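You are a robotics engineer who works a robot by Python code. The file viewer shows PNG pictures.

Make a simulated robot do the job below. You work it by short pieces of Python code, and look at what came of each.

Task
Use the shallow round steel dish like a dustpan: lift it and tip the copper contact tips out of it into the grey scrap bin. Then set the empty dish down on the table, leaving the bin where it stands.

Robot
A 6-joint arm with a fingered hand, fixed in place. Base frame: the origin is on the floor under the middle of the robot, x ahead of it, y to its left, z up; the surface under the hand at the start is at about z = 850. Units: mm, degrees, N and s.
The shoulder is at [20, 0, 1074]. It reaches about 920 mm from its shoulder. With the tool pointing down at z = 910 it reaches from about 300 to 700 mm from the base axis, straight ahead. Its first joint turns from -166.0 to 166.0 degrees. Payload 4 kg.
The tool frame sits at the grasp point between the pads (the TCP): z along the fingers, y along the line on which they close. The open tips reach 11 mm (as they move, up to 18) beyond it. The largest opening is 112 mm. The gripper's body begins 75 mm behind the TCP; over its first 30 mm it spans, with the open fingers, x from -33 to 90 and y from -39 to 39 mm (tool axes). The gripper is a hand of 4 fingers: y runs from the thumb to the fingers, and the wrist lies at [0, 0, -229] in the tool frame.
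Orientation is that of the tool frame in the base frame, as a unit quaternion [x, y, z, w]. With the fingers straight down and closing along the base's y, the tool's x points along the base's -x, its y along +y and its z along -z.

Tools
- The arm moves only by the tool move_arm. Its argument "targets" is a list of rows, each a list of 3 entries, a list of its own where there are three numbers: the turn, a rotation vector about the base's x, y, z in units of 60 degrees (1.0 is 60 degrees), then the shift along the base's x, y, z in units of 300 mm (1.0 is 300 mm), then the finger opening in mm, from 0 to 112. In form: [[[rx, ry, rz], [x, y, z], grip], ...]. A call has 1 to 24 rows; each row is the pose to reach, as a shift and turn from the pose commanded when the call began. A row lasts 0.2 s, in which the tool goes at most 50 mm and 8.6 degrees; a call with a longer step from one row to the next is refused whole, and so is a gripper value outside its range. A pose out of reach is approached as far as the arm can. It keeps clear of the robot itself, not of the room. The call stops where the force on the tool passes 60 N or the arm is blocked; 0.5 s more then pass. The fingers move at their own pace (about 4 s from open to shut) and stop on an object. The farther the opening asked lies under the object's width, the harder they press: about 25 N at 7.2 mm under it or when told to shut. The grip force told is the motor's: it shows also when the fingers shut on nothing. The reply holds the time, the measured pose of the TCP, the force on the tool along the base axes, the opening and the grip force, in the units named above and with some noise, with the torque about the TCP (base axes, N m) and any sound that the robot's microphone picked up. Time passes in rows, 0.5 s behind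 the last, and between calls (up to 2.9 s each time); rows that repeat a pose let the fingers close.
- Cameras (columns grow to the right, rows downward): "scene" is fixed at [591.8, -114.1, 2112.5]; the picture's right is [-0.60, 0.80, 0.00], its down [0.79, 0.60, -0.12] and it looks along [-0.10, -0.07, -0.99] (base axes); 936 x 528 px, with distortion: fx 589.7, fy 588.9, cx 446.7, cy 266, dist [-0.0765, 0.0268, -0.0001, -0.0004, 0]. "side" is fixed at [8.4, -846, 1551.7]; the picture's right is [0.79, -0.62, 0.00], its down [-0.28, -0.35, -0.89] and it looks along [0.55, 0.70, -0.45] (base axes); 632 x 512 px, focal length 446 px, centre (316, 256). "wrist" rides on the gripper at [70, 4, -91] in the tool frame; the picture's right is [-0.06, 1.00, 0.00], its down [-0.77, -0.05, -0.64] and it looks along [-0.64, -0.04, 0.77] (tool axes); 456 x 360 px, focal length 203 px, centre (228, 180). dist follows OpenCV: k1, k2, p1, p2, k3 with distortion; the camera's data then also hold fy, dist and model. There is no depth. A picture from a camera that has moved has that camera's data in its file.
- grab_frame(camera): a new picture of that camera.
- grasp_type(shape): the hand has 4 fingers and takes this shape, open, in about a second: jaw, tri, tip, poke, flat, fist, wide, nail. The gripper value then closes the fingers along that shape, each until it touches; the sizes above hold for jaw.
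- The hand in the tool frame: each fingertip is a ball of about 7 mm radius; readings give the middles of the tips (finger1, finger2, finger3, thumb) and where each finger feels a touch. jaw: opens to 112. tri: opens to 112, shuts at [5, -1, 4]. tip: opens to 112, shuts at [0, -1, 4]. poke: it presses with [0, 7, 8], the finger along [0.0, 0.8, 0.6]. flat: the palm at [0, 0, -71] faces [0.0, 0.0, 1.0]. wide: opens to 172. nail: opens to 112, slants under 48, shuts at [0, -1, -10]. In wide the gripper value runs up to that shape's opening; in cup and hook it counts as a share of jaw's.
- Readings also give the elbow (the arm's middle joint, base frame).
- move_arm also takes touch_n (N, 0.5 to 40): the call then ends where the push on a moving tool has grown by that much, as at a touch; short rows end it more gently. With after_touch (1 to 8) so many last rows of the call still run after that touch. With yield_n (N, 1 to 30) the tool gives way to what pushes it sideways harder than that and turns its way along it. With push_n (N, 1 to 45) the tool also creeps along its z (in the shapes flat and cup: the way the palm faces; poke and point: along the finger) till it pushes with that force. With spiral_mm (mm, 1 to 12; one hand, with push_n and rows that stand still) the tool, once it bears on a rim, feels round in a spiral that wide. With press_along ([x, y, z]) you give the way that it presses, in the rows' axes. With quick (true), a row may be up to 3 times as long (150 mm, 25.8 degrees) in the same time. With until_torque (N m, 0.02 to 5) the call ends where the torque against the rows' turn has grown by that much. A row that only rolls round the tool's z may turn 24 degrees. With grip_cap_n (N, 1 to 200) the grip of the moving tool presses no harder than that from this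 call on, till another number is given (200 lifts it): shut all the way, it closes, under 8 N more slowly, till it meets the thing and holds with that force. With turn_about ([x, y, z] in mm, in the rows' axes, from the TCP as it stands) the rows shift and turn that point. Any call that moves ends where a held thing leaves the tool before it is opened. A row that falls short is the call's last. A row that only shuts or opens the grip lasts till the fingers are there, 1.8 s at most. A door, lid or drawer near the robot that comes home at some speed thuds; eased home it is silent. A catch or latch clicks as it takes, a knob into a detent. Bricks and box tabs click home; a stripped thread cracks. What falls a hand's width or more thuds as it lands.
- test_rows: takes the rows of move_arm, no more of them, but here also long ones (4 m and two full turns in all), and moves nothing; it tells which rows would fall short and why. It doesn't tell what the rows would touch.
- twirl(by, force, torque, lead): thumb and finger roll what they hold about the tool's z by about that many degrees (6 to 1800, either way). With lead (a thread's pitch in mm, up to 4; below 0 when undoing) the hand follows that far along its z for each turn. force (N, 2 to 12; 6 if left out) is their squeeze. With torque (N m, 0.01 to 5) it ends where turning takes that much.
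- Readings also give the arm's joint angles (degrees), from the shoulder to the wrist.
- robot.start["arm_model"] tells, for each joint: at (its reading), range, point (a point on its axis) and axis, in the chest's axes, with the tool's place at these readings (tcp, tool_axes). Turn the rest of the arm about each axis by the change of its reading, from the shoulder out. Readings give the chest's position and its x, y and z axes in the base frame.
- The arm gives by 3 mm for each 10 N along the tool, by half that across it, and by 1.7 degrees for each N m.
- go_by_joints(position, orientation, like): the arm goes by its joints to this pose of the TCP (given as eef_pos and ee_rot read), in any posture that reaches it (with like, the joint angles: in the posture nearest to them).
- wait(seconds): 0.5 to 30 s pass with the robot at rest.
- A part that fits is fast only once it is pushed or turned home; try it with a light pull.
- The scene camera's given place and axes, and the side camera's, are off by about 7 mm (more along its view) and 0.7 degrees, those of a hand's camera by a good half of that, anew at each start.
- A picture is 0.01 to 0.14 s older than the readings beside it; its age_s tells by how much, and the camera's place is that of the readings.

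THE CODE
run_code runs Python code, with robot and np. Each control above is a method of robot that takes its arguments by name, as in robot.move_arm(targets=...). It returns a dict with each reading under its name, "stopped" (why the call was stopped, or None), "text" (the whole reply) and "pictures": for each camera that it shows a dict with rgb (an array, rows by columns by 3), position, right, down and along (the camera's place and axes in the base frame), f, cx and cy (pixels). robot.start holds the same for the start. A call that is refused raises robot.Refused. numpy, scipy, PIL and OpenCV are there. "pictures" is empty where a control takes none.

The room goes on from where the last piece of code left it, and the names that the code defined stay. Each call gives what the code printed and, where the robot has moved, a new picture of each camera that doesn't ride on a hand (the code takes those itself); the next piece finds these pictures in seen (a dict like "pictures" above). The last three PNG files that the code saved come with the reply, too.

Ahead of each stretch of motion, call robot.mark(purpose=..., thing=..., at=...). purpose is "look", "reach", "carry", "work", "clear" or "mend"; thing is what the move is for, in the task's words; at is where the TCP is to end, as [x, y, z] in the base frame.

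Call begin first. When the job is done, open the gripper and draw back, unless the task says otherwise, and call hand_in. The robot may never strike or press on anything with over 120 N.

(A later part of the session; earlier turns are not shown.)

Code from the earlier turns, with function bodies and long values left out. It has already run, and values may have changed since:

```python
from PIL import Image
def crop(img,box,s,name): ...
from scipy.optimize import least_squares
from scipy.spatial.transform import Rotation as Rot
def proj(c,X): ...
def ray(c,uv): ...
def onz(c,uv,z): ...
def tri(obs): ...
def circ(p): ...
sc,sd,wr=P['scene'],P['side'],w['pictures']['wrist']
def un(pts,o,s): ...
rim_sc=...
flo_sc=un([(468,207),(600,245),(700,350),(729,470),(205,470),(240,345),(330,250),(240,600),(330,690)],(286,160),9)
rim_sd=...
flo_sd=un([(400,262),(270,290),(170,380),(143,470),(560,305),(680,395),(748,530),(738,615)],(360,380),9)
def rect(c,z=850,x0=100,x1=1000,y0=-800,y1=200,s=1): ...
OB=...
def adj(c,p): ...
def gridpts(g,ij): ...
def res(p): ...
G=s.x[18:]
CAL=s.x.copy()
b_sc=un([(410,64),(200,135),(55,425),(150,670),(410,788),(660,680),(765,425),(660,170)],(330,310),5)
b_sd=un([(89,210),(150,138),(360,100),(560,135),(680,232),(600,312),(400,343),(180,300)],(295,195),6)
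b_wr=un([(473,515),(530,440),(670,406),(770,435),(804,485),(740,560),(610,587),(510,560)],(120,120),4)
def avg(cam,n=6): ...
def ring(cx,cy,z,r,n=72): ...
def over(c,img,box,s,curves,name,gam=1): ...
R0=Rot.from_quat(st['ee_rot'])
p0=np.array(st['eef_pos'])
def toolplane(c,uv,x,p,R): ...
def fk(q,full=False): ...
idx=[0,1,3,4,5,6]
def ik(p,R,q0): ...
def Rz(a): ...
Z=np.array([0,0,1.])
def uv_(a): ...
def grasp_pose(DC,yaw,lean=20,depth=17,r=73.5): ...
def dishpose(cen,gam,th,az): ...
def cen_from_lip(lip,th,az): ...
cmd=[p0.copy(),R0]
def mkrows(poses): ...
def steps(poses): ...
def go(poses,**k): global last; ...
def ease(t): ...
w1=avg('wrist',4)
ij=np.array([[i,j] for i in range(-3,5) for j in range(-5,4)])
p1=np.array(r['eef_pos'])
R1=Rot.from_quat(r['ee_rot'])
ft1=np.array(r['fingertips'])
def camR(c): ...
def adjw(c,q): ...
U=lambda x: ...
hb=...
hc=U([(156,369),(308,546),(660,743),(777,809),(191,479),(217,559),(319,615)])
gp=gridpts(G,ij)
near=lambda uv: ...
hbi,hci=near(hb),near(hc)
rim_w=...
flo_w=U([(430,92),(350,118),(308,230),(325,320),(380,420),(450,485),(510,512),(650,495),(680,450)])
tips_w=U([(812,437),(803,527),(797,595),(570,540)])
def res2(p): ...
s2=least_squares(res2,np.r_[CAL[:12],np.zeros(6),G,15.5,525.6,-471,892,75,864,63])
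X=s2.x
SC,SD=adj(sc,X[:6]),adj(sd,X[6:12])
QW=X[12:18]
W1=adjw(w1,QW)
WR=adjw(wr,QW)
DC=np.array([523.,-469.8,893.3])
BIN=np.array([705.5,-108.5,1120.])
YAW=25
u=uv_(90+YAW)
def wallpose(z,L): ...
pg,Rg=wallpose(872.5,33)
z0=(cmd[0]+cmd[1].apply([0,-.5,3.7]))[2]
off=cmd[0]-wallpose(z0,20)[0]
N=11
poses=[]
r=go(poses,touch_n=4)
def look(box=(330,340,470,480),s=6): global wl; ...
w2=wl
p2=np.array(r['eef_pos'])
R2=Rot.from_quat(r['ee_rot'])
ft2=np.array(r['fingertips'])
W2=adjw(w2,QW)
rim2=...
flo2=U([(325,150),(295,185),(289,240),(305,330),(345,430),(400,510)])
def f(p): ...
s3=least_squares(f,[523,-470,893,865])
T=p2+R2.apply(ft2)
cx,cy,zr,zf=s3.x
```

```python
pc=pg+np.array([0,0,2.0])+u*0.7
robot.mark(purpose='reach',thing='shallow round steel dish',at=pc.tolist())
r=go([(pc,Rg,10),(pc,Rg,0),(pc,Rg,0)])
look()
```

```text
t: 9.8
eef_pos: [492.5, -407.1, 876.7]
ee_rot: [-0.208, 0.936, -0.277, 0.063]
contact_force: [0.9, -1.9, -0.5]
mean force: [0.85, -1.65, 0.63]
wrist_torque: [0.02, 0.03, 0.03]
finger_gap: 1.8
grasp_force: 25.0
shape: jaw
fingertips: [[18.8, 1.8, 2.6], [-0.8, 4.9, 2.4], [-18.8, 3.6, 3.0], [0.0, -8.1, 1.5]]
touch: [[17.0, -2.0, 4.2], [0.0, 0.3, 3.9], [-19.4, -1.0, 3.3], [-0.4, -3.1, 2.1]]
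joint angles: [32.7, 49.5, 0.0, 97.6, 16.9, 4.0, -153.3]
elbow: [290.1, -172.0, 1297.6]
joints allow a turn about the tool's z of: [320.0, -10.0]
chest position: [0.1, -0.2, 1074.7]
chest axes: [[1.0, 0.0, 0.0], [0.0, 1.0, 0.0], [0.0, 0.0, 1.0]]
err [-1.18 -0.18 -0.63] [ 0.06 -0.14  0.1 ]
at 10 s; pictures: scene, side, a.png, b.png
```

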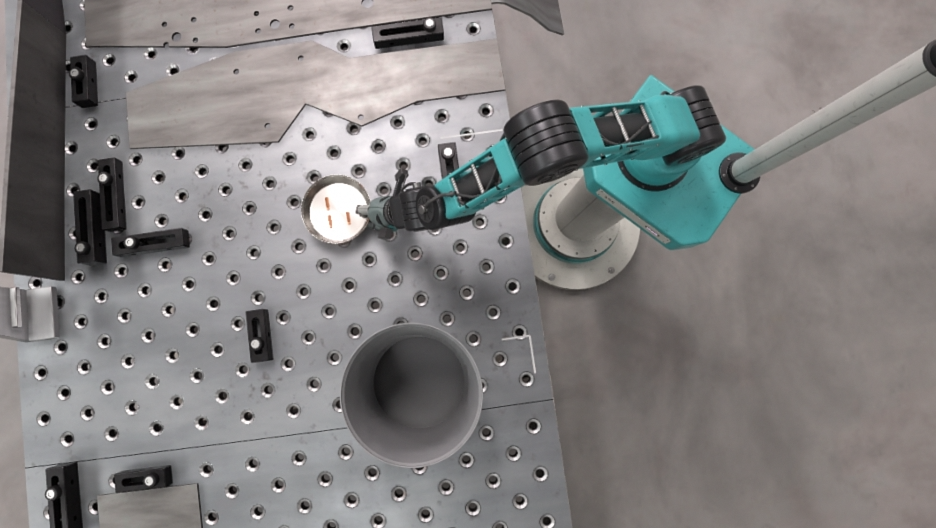

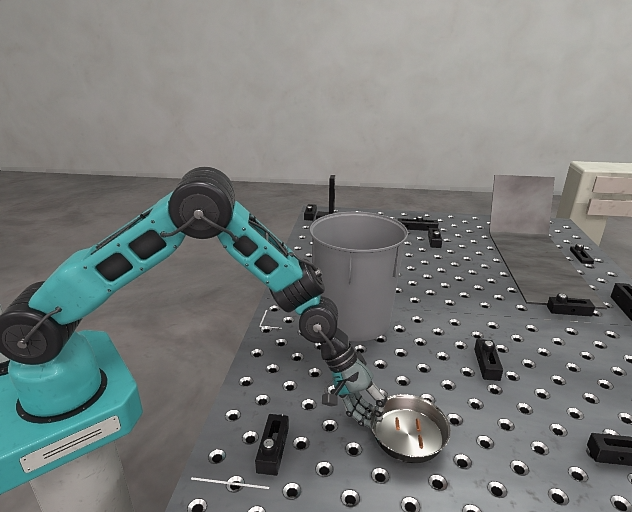

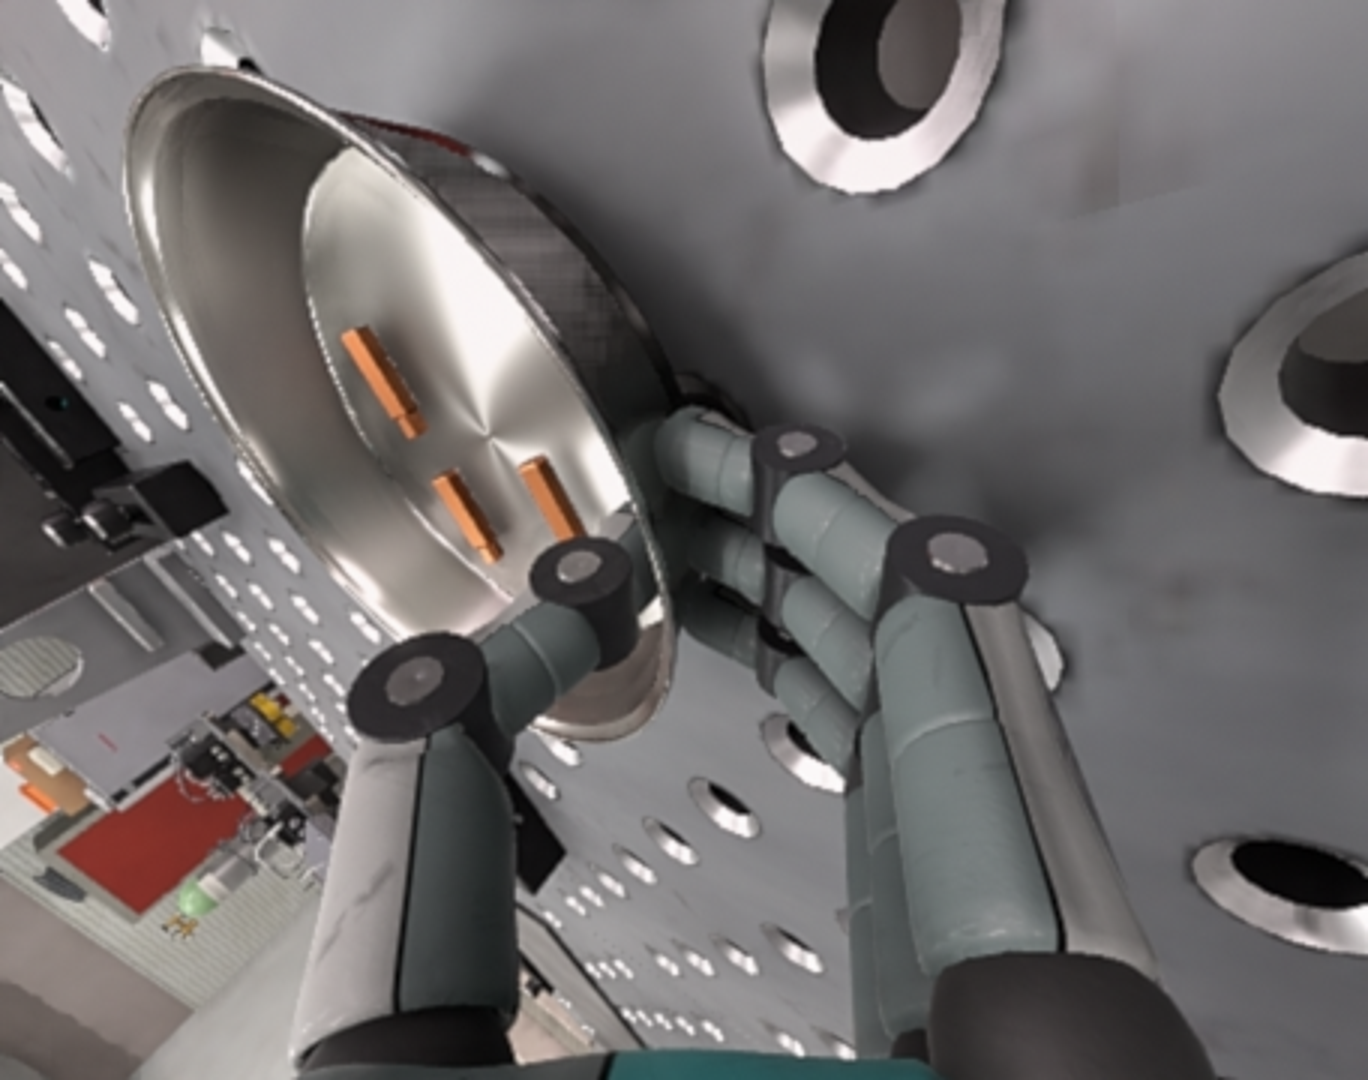

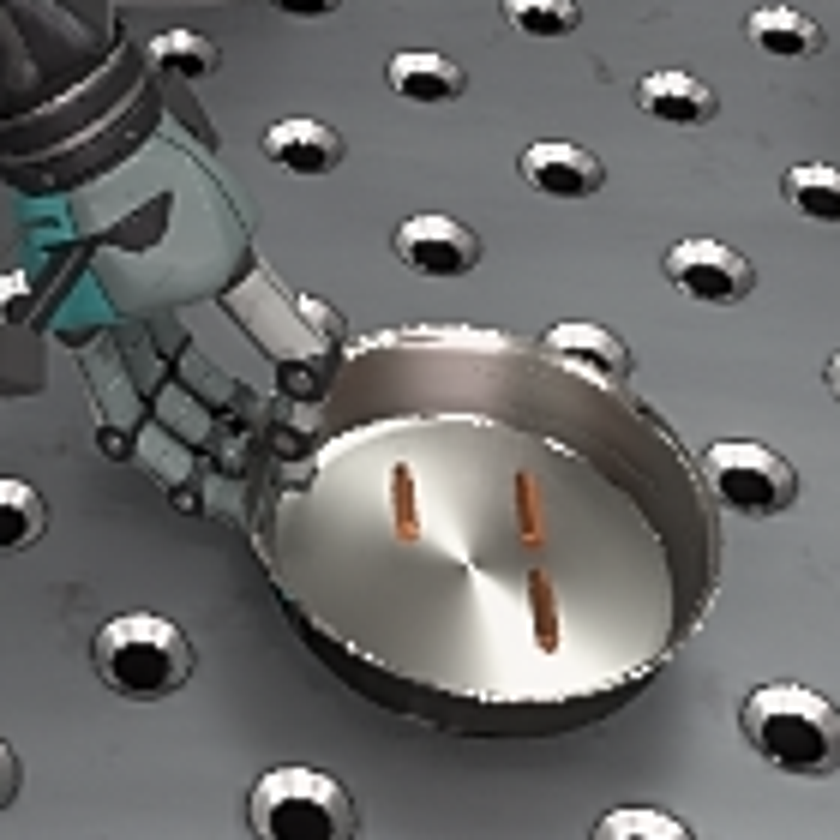

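```python
w3=wl;r3=r
pl=pc+np.array([0,0,45.])
robot.mark(purpose='carry',thing='shallow round steel dish',at=pl.tolist())
N=8
r=go([(pc+(pl-pc)*ease(i/N),Rg,0) for i in range(1,N+1)])
look((330,320,470,480))
```

```text
t: 11.6
eef_pos: [491.7, -406.5, 921.5]
ee_rot: [-0.209, 0.936, -0.277, 0.06]
contact_force: [0.3, 0.0, -3.3]
wrist_torque: [0.18, 0.08, 0.02]
finger_gap: 1.7
grasp_force: 24.7
shape: jaw
fingertips: [[18.6, 3.1, 2.1], [-0.4, 5.0, 3.4], [-18.8, 3.6, 3.0], [0.0, -8.1, 1.5]]
touch: [[16.3, -0.1, 7.9], [1.7, 2.1, 7.0], [-17.8, 0.2, 6.3], [0.4, -4.1, 0.9]]
joint angles: [32.3, 44.6, 0.0, 97.3, 17.5, 9.2, -154.7]
elbow: [273.6, -161.4, 1325.2]
joints allow a turn about the tool's z of: [320.0, -10.0]
chest position: [0.1, -0.2, 1074.7]
chest axes: [[1.0, 0.0, 0.0], [0.0, 1.0, 0.0], [0.0, 0.0, 1.0]]
err [-1.98  0.42 -0.83] [-0.02  0.21  0.12]
at 12 s; pictures: scene, side, a.png, b.png
```

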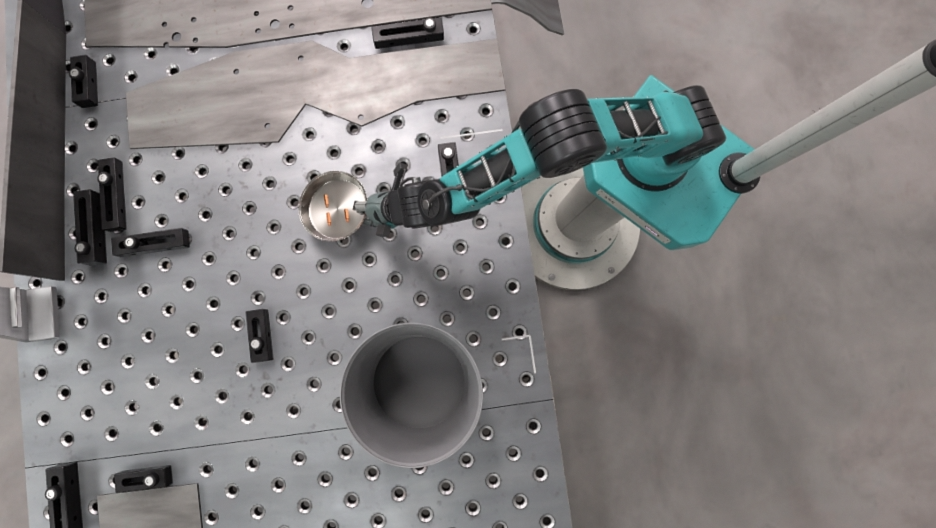

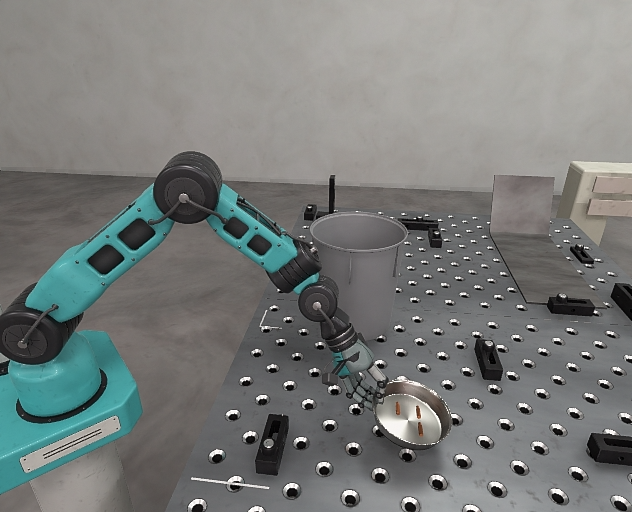

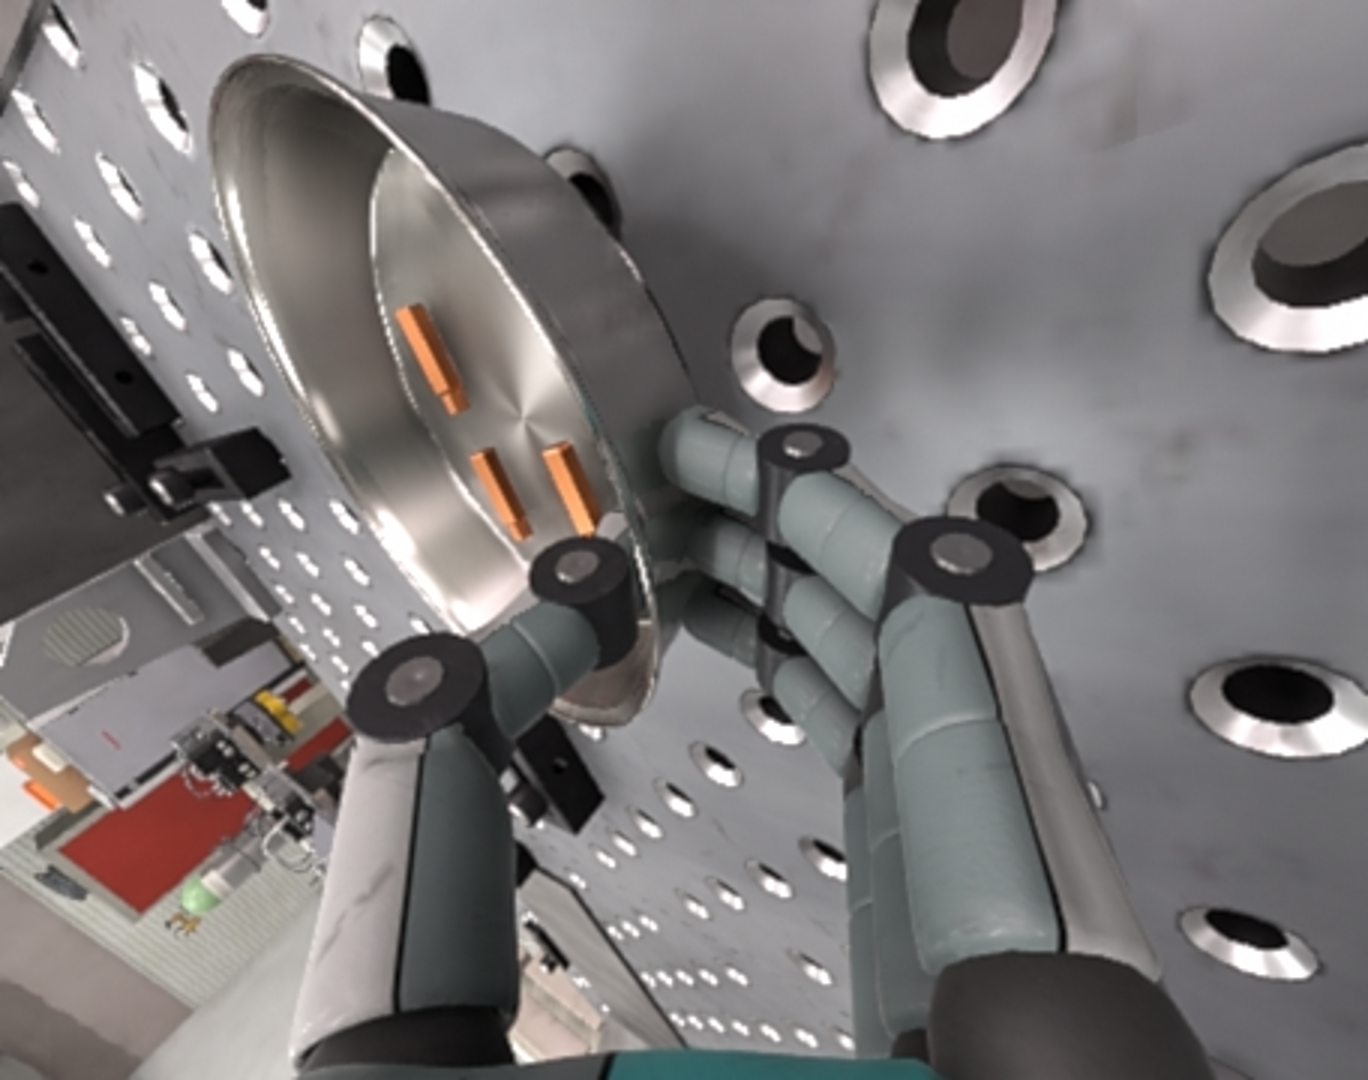

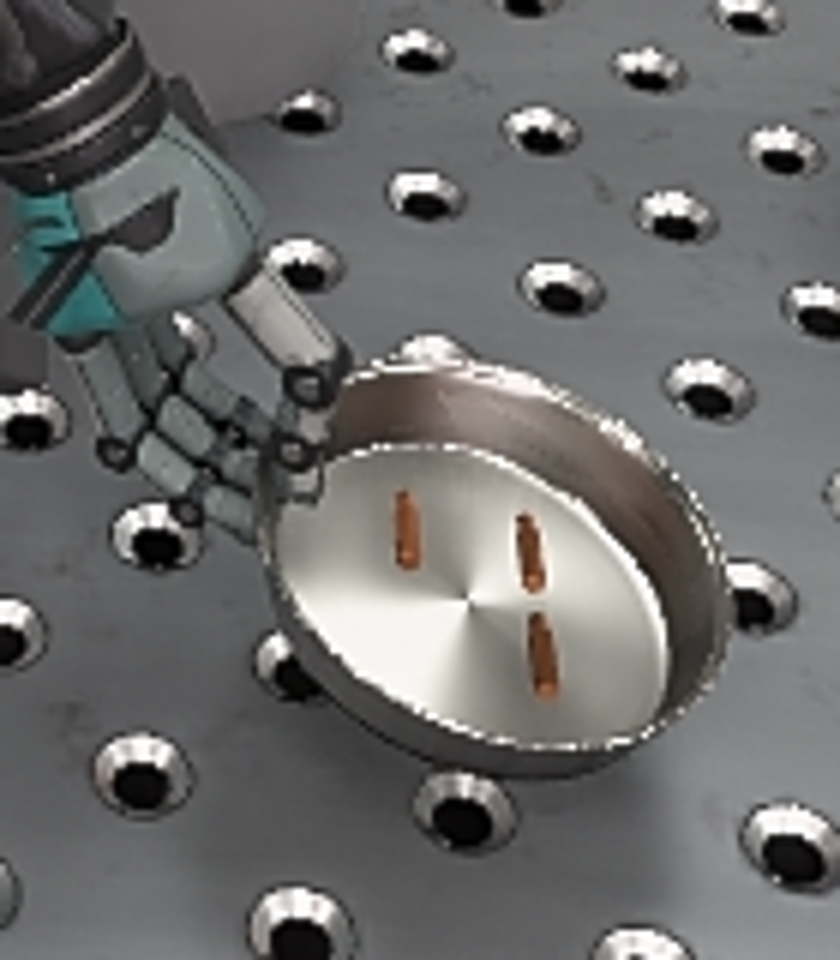

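```python
from scipy.spatial import cKDTree
w4=wl;r4=r
def ring3(c,n,r,m=1500):
    a=np.cross(n,[1,0.1,0.05]);a/=np.linalg.norm(a);b=np.cross(n,a);t=np.linspace(0,2*np.pi,m)[:,None]
    return c+r*(a*np.cos(t)+b*np.sin(t))
def fitdish(W,rim,flo,cen,c0,n0):
    a=np.cross(n0,[1,0.1,0.05]);a/=np.linalg.norm(a);b=np.cross(n0,a)
    def un_(p): n=n0+a*p[3]/100+b*p[4]/100;return p[:3],n/np.linalg.norm(n)
    def sd_(C,pts):
        _,i=cKDTree(C).query(pts);i=np.clip(i,1,len(C)-2);t=C[i+1]-C[i-1];t/=np.linalg.norm(t,axis=1,keepdims=True);d=pts-C[i];return t[:,0]*d[:,1]-t[:,1]*d[:,0]
    def f(p):
        c,n=un_(p);o=[sd_(proj(W,ring3(c+27.8*n,n,74.8)),rim)]
        if flo is not None:o.append(sd_(proj(W,ring3(c,n,63.1)),flo))
        if cen is not None:o.append(2*(proj(W,c)[0]-cen))
        return np.concatenate(o)
    s=least_squares(f,np.r_[c0,0,0],diff_step=None);c,n=un_(s.x);return c,n,np.std(s.fun)
CAMT=np.array([70.,4.2,-90.0])
def toolof(wc,r):
    R=Rot.from_quat(r['ee_rot']);return wc['position']-R.apply(CAMT),R
c,n,e=fitdish(W2,rim2,flo2,U((477,438)),[523,-470,866],Z);print('before',c,n,e)
c,n,e=fitdish(adjw(w3,QW),U([(200,66),(150,85),(124,170),(150,290),(240,465),(330,578),(590,743),(650,722),(677,630),(645,500),(560,335),(450,205),(320,104)]),U([(345,149),(312,185),(302,245),(320,340),(355,425),(410,505)]),U((489,438)),[523,-470,866],Z)
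p,R=toolof(w3,r3);print('gripped',c,n,e,R.inv().apply(c-p),R.inv().apply(n))
c,n,e=fitdish(adjw(w4,QW),U([(265,54),(225,75),(209,140),(225,250),(290,400),(370,535),(440,622),(610,726),(645,700),(660,630),(635,500),(575,370),(490,240),(400,135),(330,78)]),U([(392,150),(374,190),(370,250),(385,330),(420,415),(470,500)]),U((522,417)),[523,-470,900],Z)
p,R=toolof(w4,r4);cT,nT=R.inv().apply(c-p),R.inv().apply(n);print('lifted',c,n,e,cT,nT,np.degrees(np.arccos(n[2])))
w5=avg('wrist',3);print(np.abs(w5['rgb'].astype(int)-w4['rgb']).mean())
```

```text
before [ 523.25 -469.29  864.76] [-0.01  0.02  1.  ] 1.328880746031536
gripped [ 520.93 -467.11  865.16] [-0.01  0.01  1.  ] 0.944946860581006 [ -1.6  -49.97  45.51] [-0.   -0.53 -0.85]
lifted [ 521.87 -463.82  901.17] [ 0.06 -0.12  0.99] 1.2462962631967525 [ -1.14 -43.53  53.24] [ 0.   -0.65 -0.76] 7.6148714899577525
7.483627761533463
at 12 s; pictures: none, as the robot has not moved
```

```python
over(adjw(w4,QW),w5['rgb'],(0,0,456,360),3,[(ring3(c+27.8*n,n,74.8,200),(255,0,0)),(ring3(c,n,63.1,200),(0,255,0)),(c[None],(0,0,255))],'a.png')
print(robot.grab_frame(camera='wrist')['text'])
```

```text
taken
at 12 s; pictures: a.png
```

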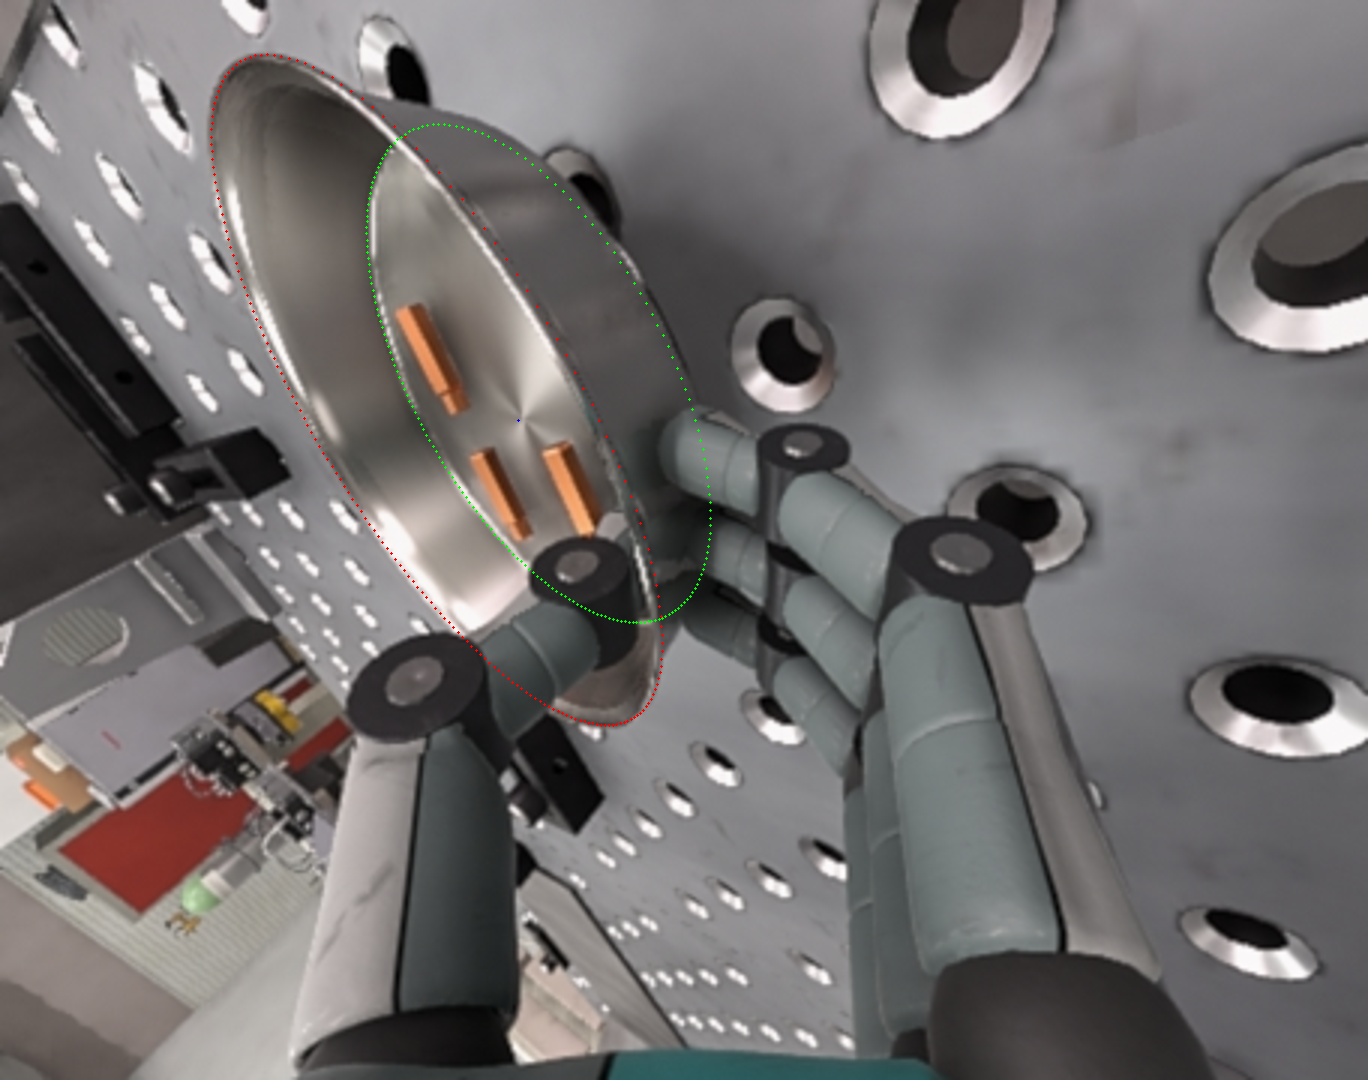

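```python
RL=grasp_pose(DC,25,40.5)[1]
rcT=cT+27.8*nT
def dishpose(cen,gam,th,az):
    R=Rot.from_rotvec(np.cross(Z,uv_(az))*np.radians(th))*Rz(gam)*RL
    return cen-R.apply(rcT),R
def boxpts(a,b,n=5): return np.array(np.meshgrid(*[np.linspace(a[i],b[i],n) for i in range(3)])).reshape(3,-1).T
HP=np.r_[boxpts([-29,-18,-15],[29,28,8]),boxpts([-30,-48,-75],[30,45,-35]),boxpts([-55,-42,-150],[35,42,-72]),boxpts([30,-22,-125],[100,28,-75]),boxpts([-45,-45,-275],[45,45,-150],7)]
DP=np.r_[ring3(rcT,nT,75,60),ring3(cT,nT,64,60),ring3(cT-13*nT,nT,50,40)]
def clr(P):
    rr=np.linalg.norm(P[:,:2]-BIN[:2],axis=1);return np.min(np.hypot(np.maximum(np.abs(rr-115)-6,0),np.maximum(P[:,2]-1121,0)))
def check(poses,q,pr=1):
    for i,x in enumerate(poses):
        p,R=x[:2];q,e=ik(p,R,q)
        if i%pr==0 or i==len(poses)-1: print(i,p.round(),q[idx].round(),'e',round(e,1),'tilt',round(np.degrees(np.arccos(R.apply(nT)[2]))),'clr hand',round(clr(p+R.apply(HP))),'dish',round(clr(p+R.apply(DP))))
    return q
for azs,gs in (((-150,)*7,(0,0,-5,-15,-25,-35,-45)),((-165,)*7,(-5,-10,-15,-25,-40,-50,-60)),((-125,-125,-130,-135,-140,-145,-150),(20,20,15,0,-15,-25,-35))):
    print(azs,gs)
    K=[dishpose(cen_from_lip(BIN+[-15,0,h]+uv_(az)*o,th,az),g,th,az) for (th,h,o),az,g in zip(((0,70,70),(20,45,60),(40,25,45),(60,10,30),(80,-5,15),(100,-15,0),(115,-15,-10)),azs,gs)]
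    check(K,[0,40,0,70,30,30,-140])
```

```text
(-150, -150, -150, -150, -150, -150, -150) (0, 0, -5, -15, -25, -35, -45)
0 [ 665.  -45. 1174.] [ -16.   47.   45.   73.   48. -172.] e 23.9 tilt 0 clr hand 31 dish 53
1 [ 674.  -40. 1178.] [ -13.   37.   65.   47.   40. -138.] e 0.0 tilt 20 clr hand 29 dish 53
2 [ 684.  -35. 1188.] [  -9.   29.   79.   31.   26. -111.] e 0.0 tilt 40 clr hand 34 dish 51
3 [ 686.  -37. 1206.] [ -6.  25.  86.  20.  15. -88.] e 0.0 tilt 60 clr hand 55 dish 49
4 [ 677.  -48. 1219.] [  1.  21.  96.   8.   0. -69.] e 0.0 tilt 80 clr hand 59 dish 45
5 [ 660.  -66. 1224.] [ 10.  18. 107.  -9. -19. -57.] e 0.0 tilt 100 clr hand 59 dish 40
6 [ 643.  -85. 1226.] [ 20.  20. 112. -30. -31. -56.] e 0.0 tilt 115 clr hand 54 dish 39
(-165, -165, -165, -165, -165, -165, -165) (-5, -10, -15, -25, -40, -50, -60)
0 [ 671.  -44. 1174.] [ -16.   50.   42.   77.   48. -172.] e 37.5 tilt 0 clr hand 32 dish 54
1 [ 687.  -39. 1176.] [ -16.   53.   31.   75.   47. -159.] e 0.8 tilt 20 clr hand 29 dish 55
2 [ 698.  -36. 1184.] [ -14.   38.   67.   47.   29. -112.] e 0.0 tilt 40 clr hand 33 dish 52
3 [ 702.  -38. 1201.] [-13.  32.  77.  39.  17. -86.] e 0.0 tilt 60 clr hand 50 dish 51
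4 [ 694.  -46. 1219.] [ -9.  26.  88.  29.   6. -60.] e 0.0 tilt 80 clr hand 57 dish 47
5 [ 672.  -59. 1224.] [ -4.  21. 103.  20. -16. -40.] e 0.0 tilt 100 clr hand 57 dish 43
6 [ 651.  -73. 1226.] [  3.  19. 113.   8. -34. -31.] e 0.0 tilt 115 clr hand 54 dish 41
(-125, -125, -130, -135, -140, -145, -150) (20, 20, 15, 0, -15, -25, -35)
0 [ 645.  -57. 1174.] [ -11.   32.   72.   45.   40. -164.] e 0.0 tilt 0 clr hand 30 dish 52
1 [ 651.  -49. 1180.] [  -4.   25.   84.   19.   32. -140.] e 0.0 tilt 20 clr hand 28 dish 51
2 [ 659.  -42. 1188.] [   1.   21.   92.    5.   18. -120.] e 0.0 tilt 40 clr hand 33 dish 51
3 [ 668.  -41. 1206.] [  4.  20.  93.  -1.  11. -97.] e 0.0 tilt 60 clr hand 55 dish 48
4 [ 667.  -51. 1219.] [  8.  19.  99.  -8.  -1. -77.] e 0.0 tilt 80 clr hand 59 dish 43
5 [ 655.  -65. 1219.] [ 13.  19. 110. -15. -24. -66.] e 0.0 tilt 100 clr hand 51 dish 39
6 [ 642.  -76. 1218.] [ 15.  21. 117. -20. -42. -59.] e 0.0 tilt 115 clr hand 44 dish 38
at 12 s; pictures: none, as the robot has not moved
```

```python
from scipy.interpolate import PchipInterpolator as PC
TH=[0,20,40,60,80,100,115,130]
Fp=PC(TH,np.array([[75,48,26,10,-5,-15,-15,-12],[72,62,47,32,16,2,-10,-20],[-125,-127,-131,-137,-143,-150,-155,-160],[18,14,5,-8,-22,-36,-46,-54]]).T)
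def pour(th):
    h,o,az,g=Fp(th);return dishpose(cen_from_lip(BIN+[-10,0,h]+uv_(az)*o,th,az),g,th,az)
def bez(P,t): P=np.array(P,float);return (1-t)**3*P[0]+3*t*(1-t)**2*P[1]+3*t*t*(1-t)*P[2]+t**3*P[3]
c0=cmd[0]+cmd[1].apply(rcT);pe,Re=pour(0);c3=pe+Re.apply(rcT)
B=[c0,c0+[0,10,230],[590,-320,1215],c3]
N=22;carry=[]
for i in range(1,N+1):
    t=ease(i/N);lv=ease(min(1,i/8))
    R=Rz(18*ease(np.clip((t-.15)/.85,0,1)))*grasp_pose(DC,25,33+7.5*lv)[1]
    carry.append((bez(B,t)-R.apply(rcT),R,0))
q=check(carry,r['joint angles']);print(steps(carry))
check([pour(t) for t in range(0,131,10)],q)
print(robot.test_rows(targets=mkrows(carry))['text'])
print(robot.test_rows(targets=mkrows(carry[3::3]+[pour(t)+(0,) for t in range(10,131,10)]))['text'])
```

```text
0 [ 494. -407.  926.] [  32.   44.   97.   18.    9. -155.] e 0.0 tilt 7 clr hand 150 dish 208
1 [ 494. -406.  937.] [  32.   43.   98.   18.    9. -155.] e 0.0 tilt 6 clr hand 149 dish 207
2 [ 494. -405.  953.] [  31.   41.   98.   19.    9. -155.] e 0.0 tilt 5 clr hand 147 dish 206
3 [ 495. -402.  974.] [  31.   39.   99.   20.   10. -155.] e 0.0 tilt 4 clr hand 144 dish 202
4 [ 497. -397.  998.] [  30.   37.   99.   21.   11. -155.] e 0.0 tilt 2 clr hand 139 dish 197
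5 [ 501. -390. 1024.] [  28.   34.   99.   23.   13. -155.] e 0.0 tilt 1 clr hand 132 dish 189
6 [ 505. -380. 1050.] [  27.   32.   98.   24.   15. -156.] e 0.0 tilt 0 clr hand 125 dish 177
7 [ 510. -366. 1076.] [  25.   29.   97.   25.   18. -157.] e 0.0 tilt 0 clr hand 118 dish 162
8 [ 517. -350. 1100.] [  23.   27.   95.   26.   21. -158.] e 0.0 tilt 0 clr hand 109 dish 143
9 [ 524. -330. 1122.] [  21.   26.   94.   27.   24. -160.] e 0.0 tilt 0 clr hand 96 dish 121
10 [ 534. -307. 1140.] [  18.   24.   93.   28.   27. -161.] e 0.0 tilt 0 clr hand 88 dish 99
11 [ 545. -281. 1155.] [  15.   23.   91.   29.   29. -162.] e 0.0 tilt 0 clr hand 83 dish 77
12 [ 557. -254. 1166.] [  12.   23.   90.   31.   31. -162.] e 0.0 tilt 0 clr hand 60 dish 53
13 [ 570. -224. 1174.] [   8.   23.   88.   33.   33. -163.] e 0.0 tilt 0 clr hand 40 dish 36
14 [ 584. -194. 1179.] [   4.   24.   86.   35.   34. -163.] e 0.0 tilt 0 clr hand 34 dish 33
15 [ 598. -165. 1182.] [   1.   25.   83.   37.   36. -163.] e 0.0 tilt 0 clr hand 37 dish 36
16 [ 611. -137. 1183.] [  -3.   27.   80.   39.   37. -163.] e 0.0 tilt 0 clr hand 38 dish 37
17 [ 624. -111. 1183.] [  -6.   29.   77.   42.   39. -164.] e 0.0 tilt 0 clr hand 38 dish 36
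18 [ 634.  -89. 1182.] [  -8.   31.   74.   44.   40. -164.] e 0.0 tilt 0 clr hand 37 dish 41
19 [ 643.  -72. 1181.] [ -10.   33.   70.   47.   41. -165.] e 0.0 tilt 0 clr hand 37 dish 52
20 [ 648.  -61. 1180.] [ -11.   34.   68.   48.   42. -166.] e 0.0 tilt 0 clr hand 36 dish 58
21 [ 650.  -57. 1179.] [ -12.   35.   67.   49.   43. -166.] e 0.0 tilt 0 clr hand 36 dish 59
(np.float64(33.30657410950308), np.float64(2.1350989287964985))
0 [ 650.  -57. 1179.] [ -12.   35.   67.   49.   43. -166.] e 0.0 tilt 0 clr hand 36 dish 59
1 [ 655.  -51. 1181.] [  -9.   31.   73.   36.   40. -152.] e 0.0 tilt 10 clr hand 34 dish 57
2 [ 660.  -46. 1184.] [  -6.   28.   77.   26.   37. -139.] e 0.0 tilt 20 clr hand 34 dish 56
3 [ 665.  -42. 1189.] [  -4.   26.   80.   18.   33. -126.] e 0.0 tilt 30 clr hand 37 dish 56
4 [ 671.  -39. 1196.] [  -1.   25.   82.   11.   30. -114.] e 0.0 tilt 40 clr hand 43 dish 54
5 [ 675.  -39. 1204.] [   1.   24.   84.    7.   25. -103.] e 0.0 tilt 50 clr hand 52 dish 53
6 [ 678.  -41. 1212.] [  2.  23.  86.   3.  20. -92.] e 0.0 tilt 60 clr hand 63 dish 51
7 [ 679.  -45. 1218.] [  5.  22.  90.  -1.  13. -81.] e 0.0 tilt 70 clr hand 68 dish 49
8 [ 676.  -52. 1223.] [  7.  20.  94.  -5.   5. -72.] e 0.0 tilt 80 clr hand 64 dish 47
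9 [ 671.  -60. 1224.] [  9.  19. 100.  -8.  -6. -64.] e 0.0 tilt 90 clr hand 61 dish 44
10 [ 663.  -67. 1225.] [ 10.  19. 106. -10. -17. -57.] e 0.0 tilt 100 clr hand 58 dish 43
11 [ 655.  -74. 1225.] [ 12.  19. 111. -12. -30. -51.] e 0.0 tilt 110 clr hand 56 dish 42
12 [ 645.  -79. 1221.] [ 12.  21. 117. -13. -45. -46.] e 0.0 tilt 120 clr hand 45 dish 42
13 [ 634.  -83. 1214.] [ 11.  24. 122. -13. -61. -41.] e 0.0 tilt 130 clr hand 31 dish 41
every row is in reach
fingertips at the last pose, as now bent (base frame): [[635.0, -70.0, 1175.0], [649.0, -57.0, 1173.0], [663.0, -44.0, 1174.0], [655.0, -63.0, 1183.0]]
every row is in reach
fingertips at the last pose, as now bent (base frame): [[638.0, -66.0, 1207.0], [638.0, -81.0, 1218.0], [634.0, -98.0, 1227.0], [636.0, -87.0, 1207.0]]
at 12 s; pictures: scene, side
```

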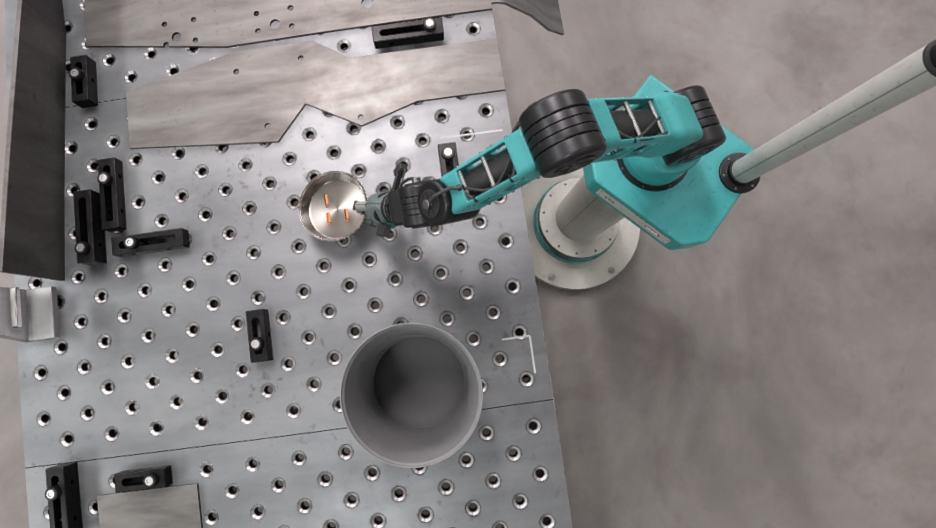

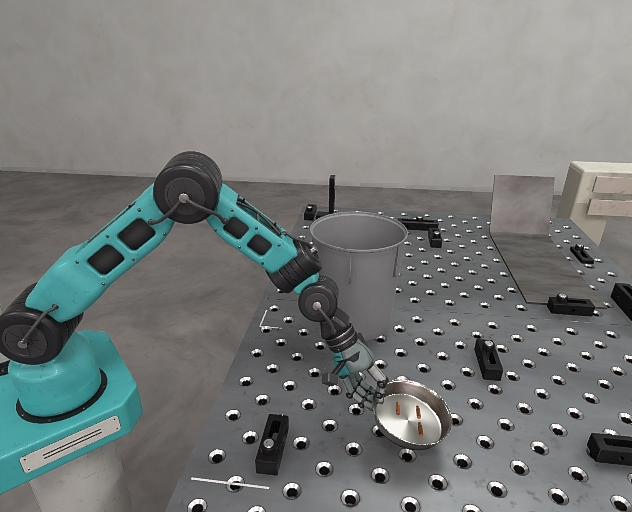

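```python
B=[c0,c0+[0,10,230],[585,-320,1245],c3]
N=22;carry=[]
for i in range(1,N+1):
    t=ease(i/N);lv=ease(min(1,i/8))
    R=Rz(18*ease(np.clip((t-.15)/.85,0,1)))*grasp_pose(DC,25,33+7.5*lv)[1]
    carry.append((bez(B,t)-R.apply(rcT),R,0))
q=check(carry,r['joint angles'],3)
robot.mark(purpose='carry',thing='shallow round steel dish',at=carry[-1][0].tolist())
r=go(carry)
look((280,130,440,270))
def overdish(name='a.png'):
    p,R=toolof(wl,r);c=p+R.apply(cT);n=R.apply(nT)
    over(adjw(wl,QW),wl['rgb'],(0,0,456,360),3,[(ring3(c+27.8*n,n,74.8,120),(255,0,0)),(c[None],(0,0,255))],name)
overdish()
```

```text
0 [ 494. -407.  926.] [  32.   44.   97.   18.    9. -155.] e 0.0 tilt 7 clr hand 150 dish 208
3 [ 495. -402.  975.] [  31.   39.   99.   20.   10. -155.] e 0.0 tilt 4 clr hand 144 dish 202
6 [ 504. -380. 1054.] [  27.   31.   98.   24.   16. -156.] e 0.0 tilt 0 clr hand 126 dish 178
9 [ 523. -330. 1131.] [  21.   25.   93.   27.   26. -160.] e 0.0 tilt 0 clr hand 101 dish 124
12 [ 555. -254. 1179.] [  12.   22.   89.   32.   33. -164.] e 0.0 tilt 0 clr hand 67 dish 63
15 [ 596. -165. 1193.] [   1.   25.   82.   38.   37. -164.] e 0.0 tilt 0 clr hand 48 dish 47
18 [ 634.  -89. 1186.] [  -8.   31.   73.   45.   41. -165.] e 0.0 tilt 0 clr hand 41 dish 45
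21 [ 650.  -57. 1179.] [ -12.   35.   67.   49.   43. -166.] e 0.0 tilt 0 clr hand 36 dish 59
t: 16.4
eef_pos: [649.8, -56.4, 1178.9]
ee_rot: [-0.345, 0.872, -0.323, 0.127]
contact_force: [-0.7, 0.2, -3.9]
wrist_torque: [0.13, 0.11, -0.01]
finger_gap: 1.3
grasp_force: 24.7
shape: jaw
fingertips: [[18.6, 3.1, 2.1], [-0.4, 5.0, 3.4], [-18.8, 3.6, 3.0], [0.0, -8.1, 1.5]]
touch: [[16.0, -0.3, 8.3], [1.2, 2.5, 8.3], [-17.6, -0.3, 6.8], [0.1, -4.1, 1.3]]
joint angles: [-12.0, 34.5, 0.0, 67.5, 49.0, 42.3, -166.2]
elbow: [264.6, 50.7, 1372.1]
joints allow a turn about the tool's z of: [330.0, 0.0]
chest position: [0.2, -0.2, 1074.7]
chest axes: [[1.0, 0.0, -0.0001], [0.0, 1.0, 0.0], [0.0001, 0.0, 1.0]]
err [-0.49  0.85 -0.51] [-0.14 -0.02  0.14]
at 16 s; pictures: scene, side, b.png, a.png
```

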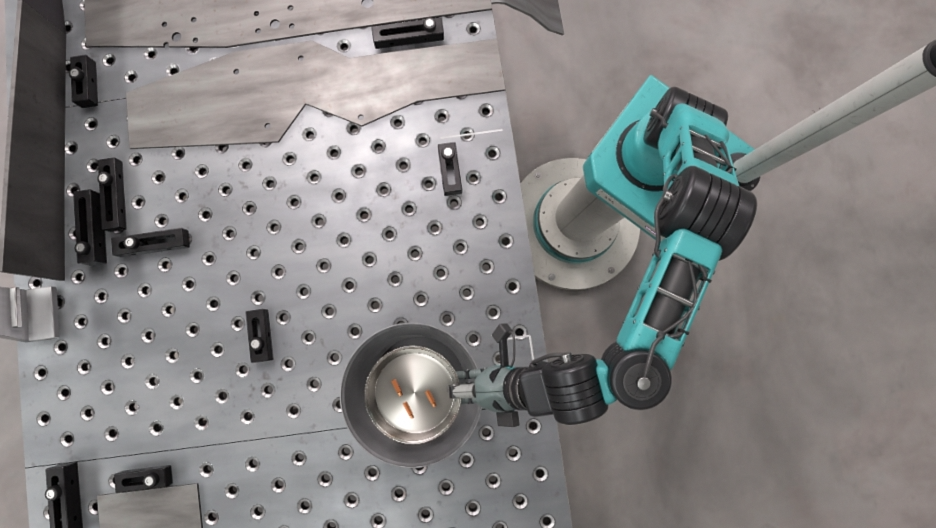

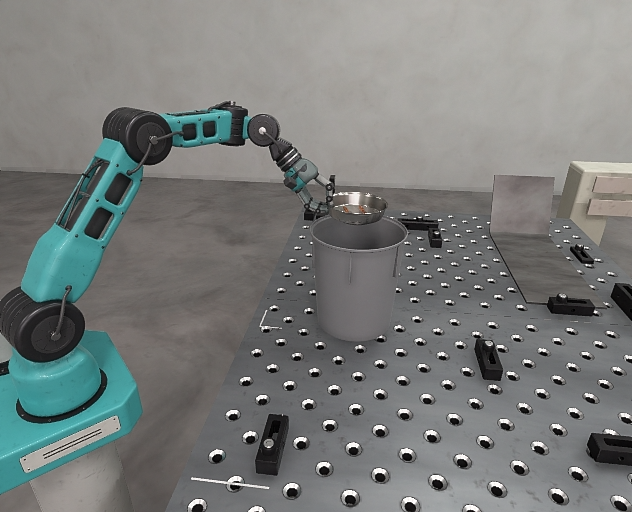

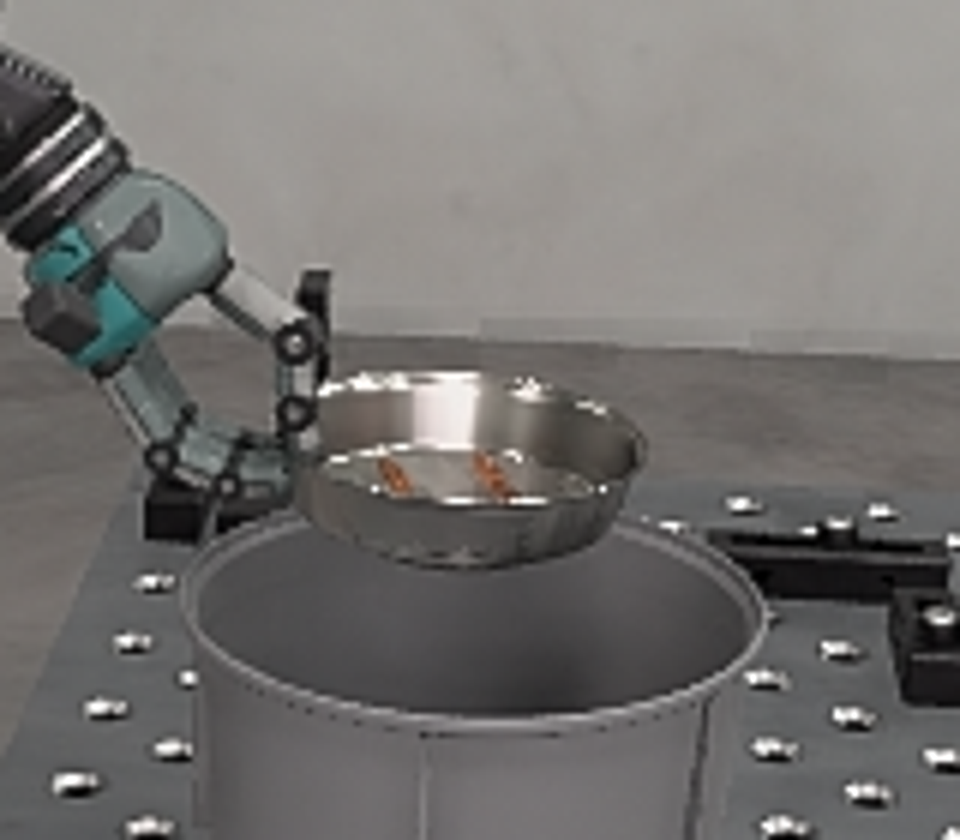

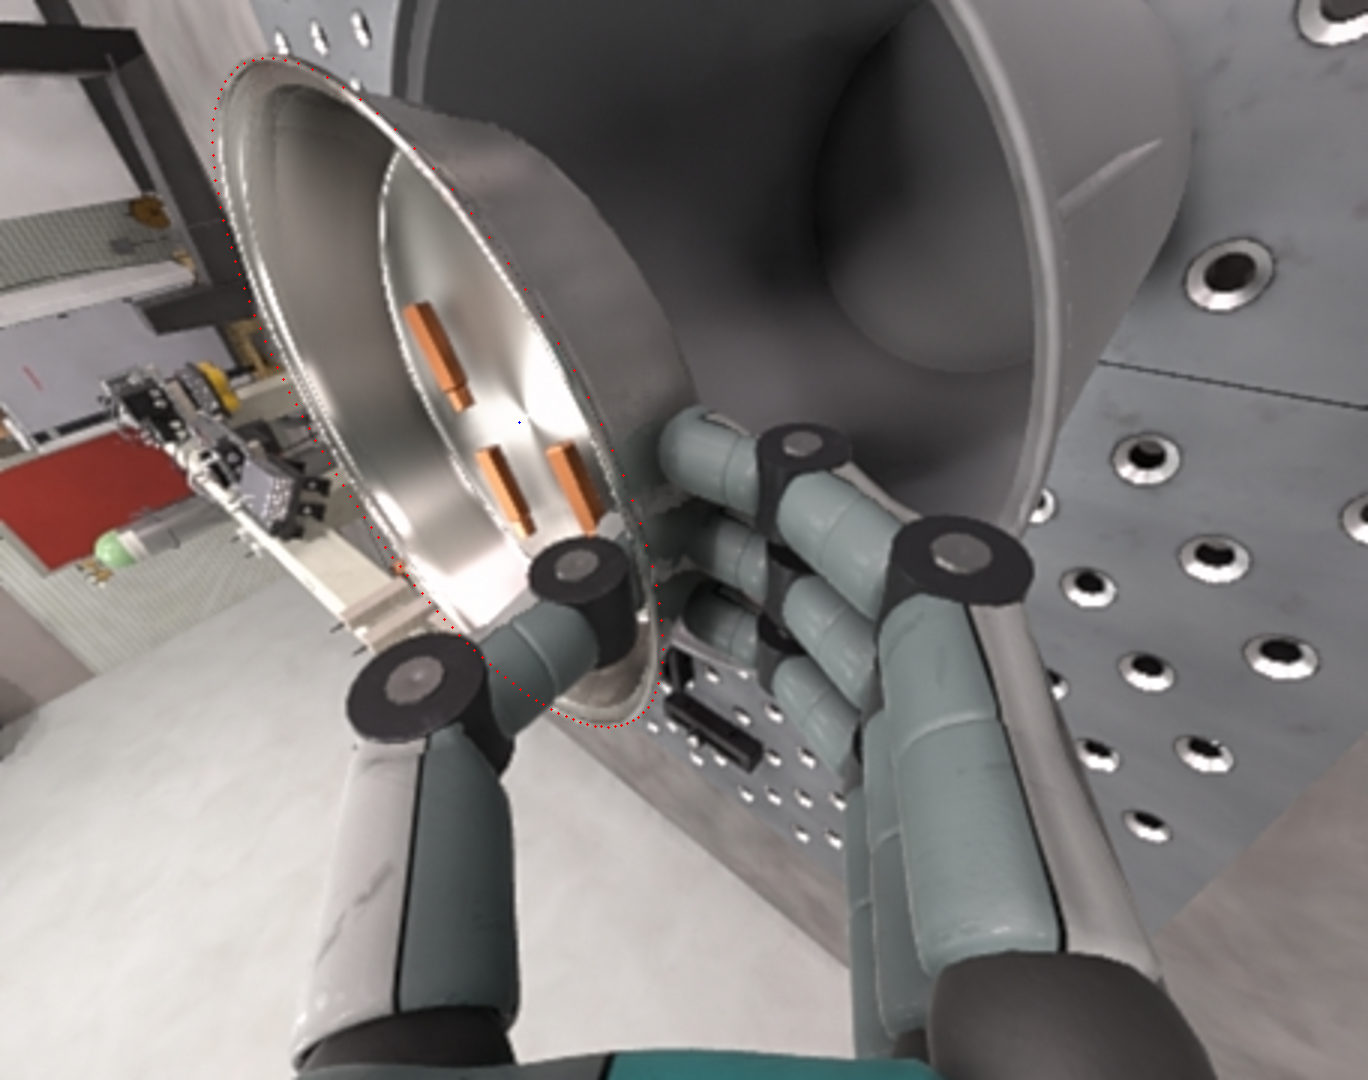

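```python
N=16
poses=[pour(65*ease(i/N))+(0,) for i in range(1,N+1)];print(steps(poses))
robot.mark(purpose='work',thing='tip the copper contact tips out of the dish into the grey scrap bin',at=poses[-1][0].tolist())
r=go(poses)
look((280,130,440,270));overdish()
```

```text
(np.float64(5.638696901787342), np.float64(6.766015438891281))
t: 20.1
eef_pos: [678.0, -42.7, 1214.5]
ee_rot: [0.058, 0.891, -0.006, 0.451]
contact_force: [0.0, -0.5, -2.3]
wrist_torque: [0.16, 0.08, 0.0]
finger_gap: 1.1
grasp_force: 25.1
shape: jaw
fingertips: [[18.9, 2.9, 3.0], [0.0, 4.1, 3.1], [-19.2, 1.3, 3.0], [0.0, -8.1, 1.5]]
touch: [[17.1, 0.4, 6.0], [0.9, 0.3, 5.8], [-18.0, -2.5, 3.6], [-1.1, -4.1, 0.7]]
joint angles: [3.3, 22.0, 0.0, 88.3, 1.1, 16.2, -86.5]
elbow: [200.8, -10.2, 1421.9]
joints allow a turn about the tool's z of: [250.0, -80.0]
chest position: [0.2, -0.2, 1074.7]
chest axes: [[1.0, 0.0, -0.0001], [0.0, 1.0, 0.0], [0.0001, 0.0, 1.0]]
err [-0.61  0.23 -0.84] [-0.43 -0.24 -0.04]
at 20 s; pictures: scene, side, b.png, a.png
```

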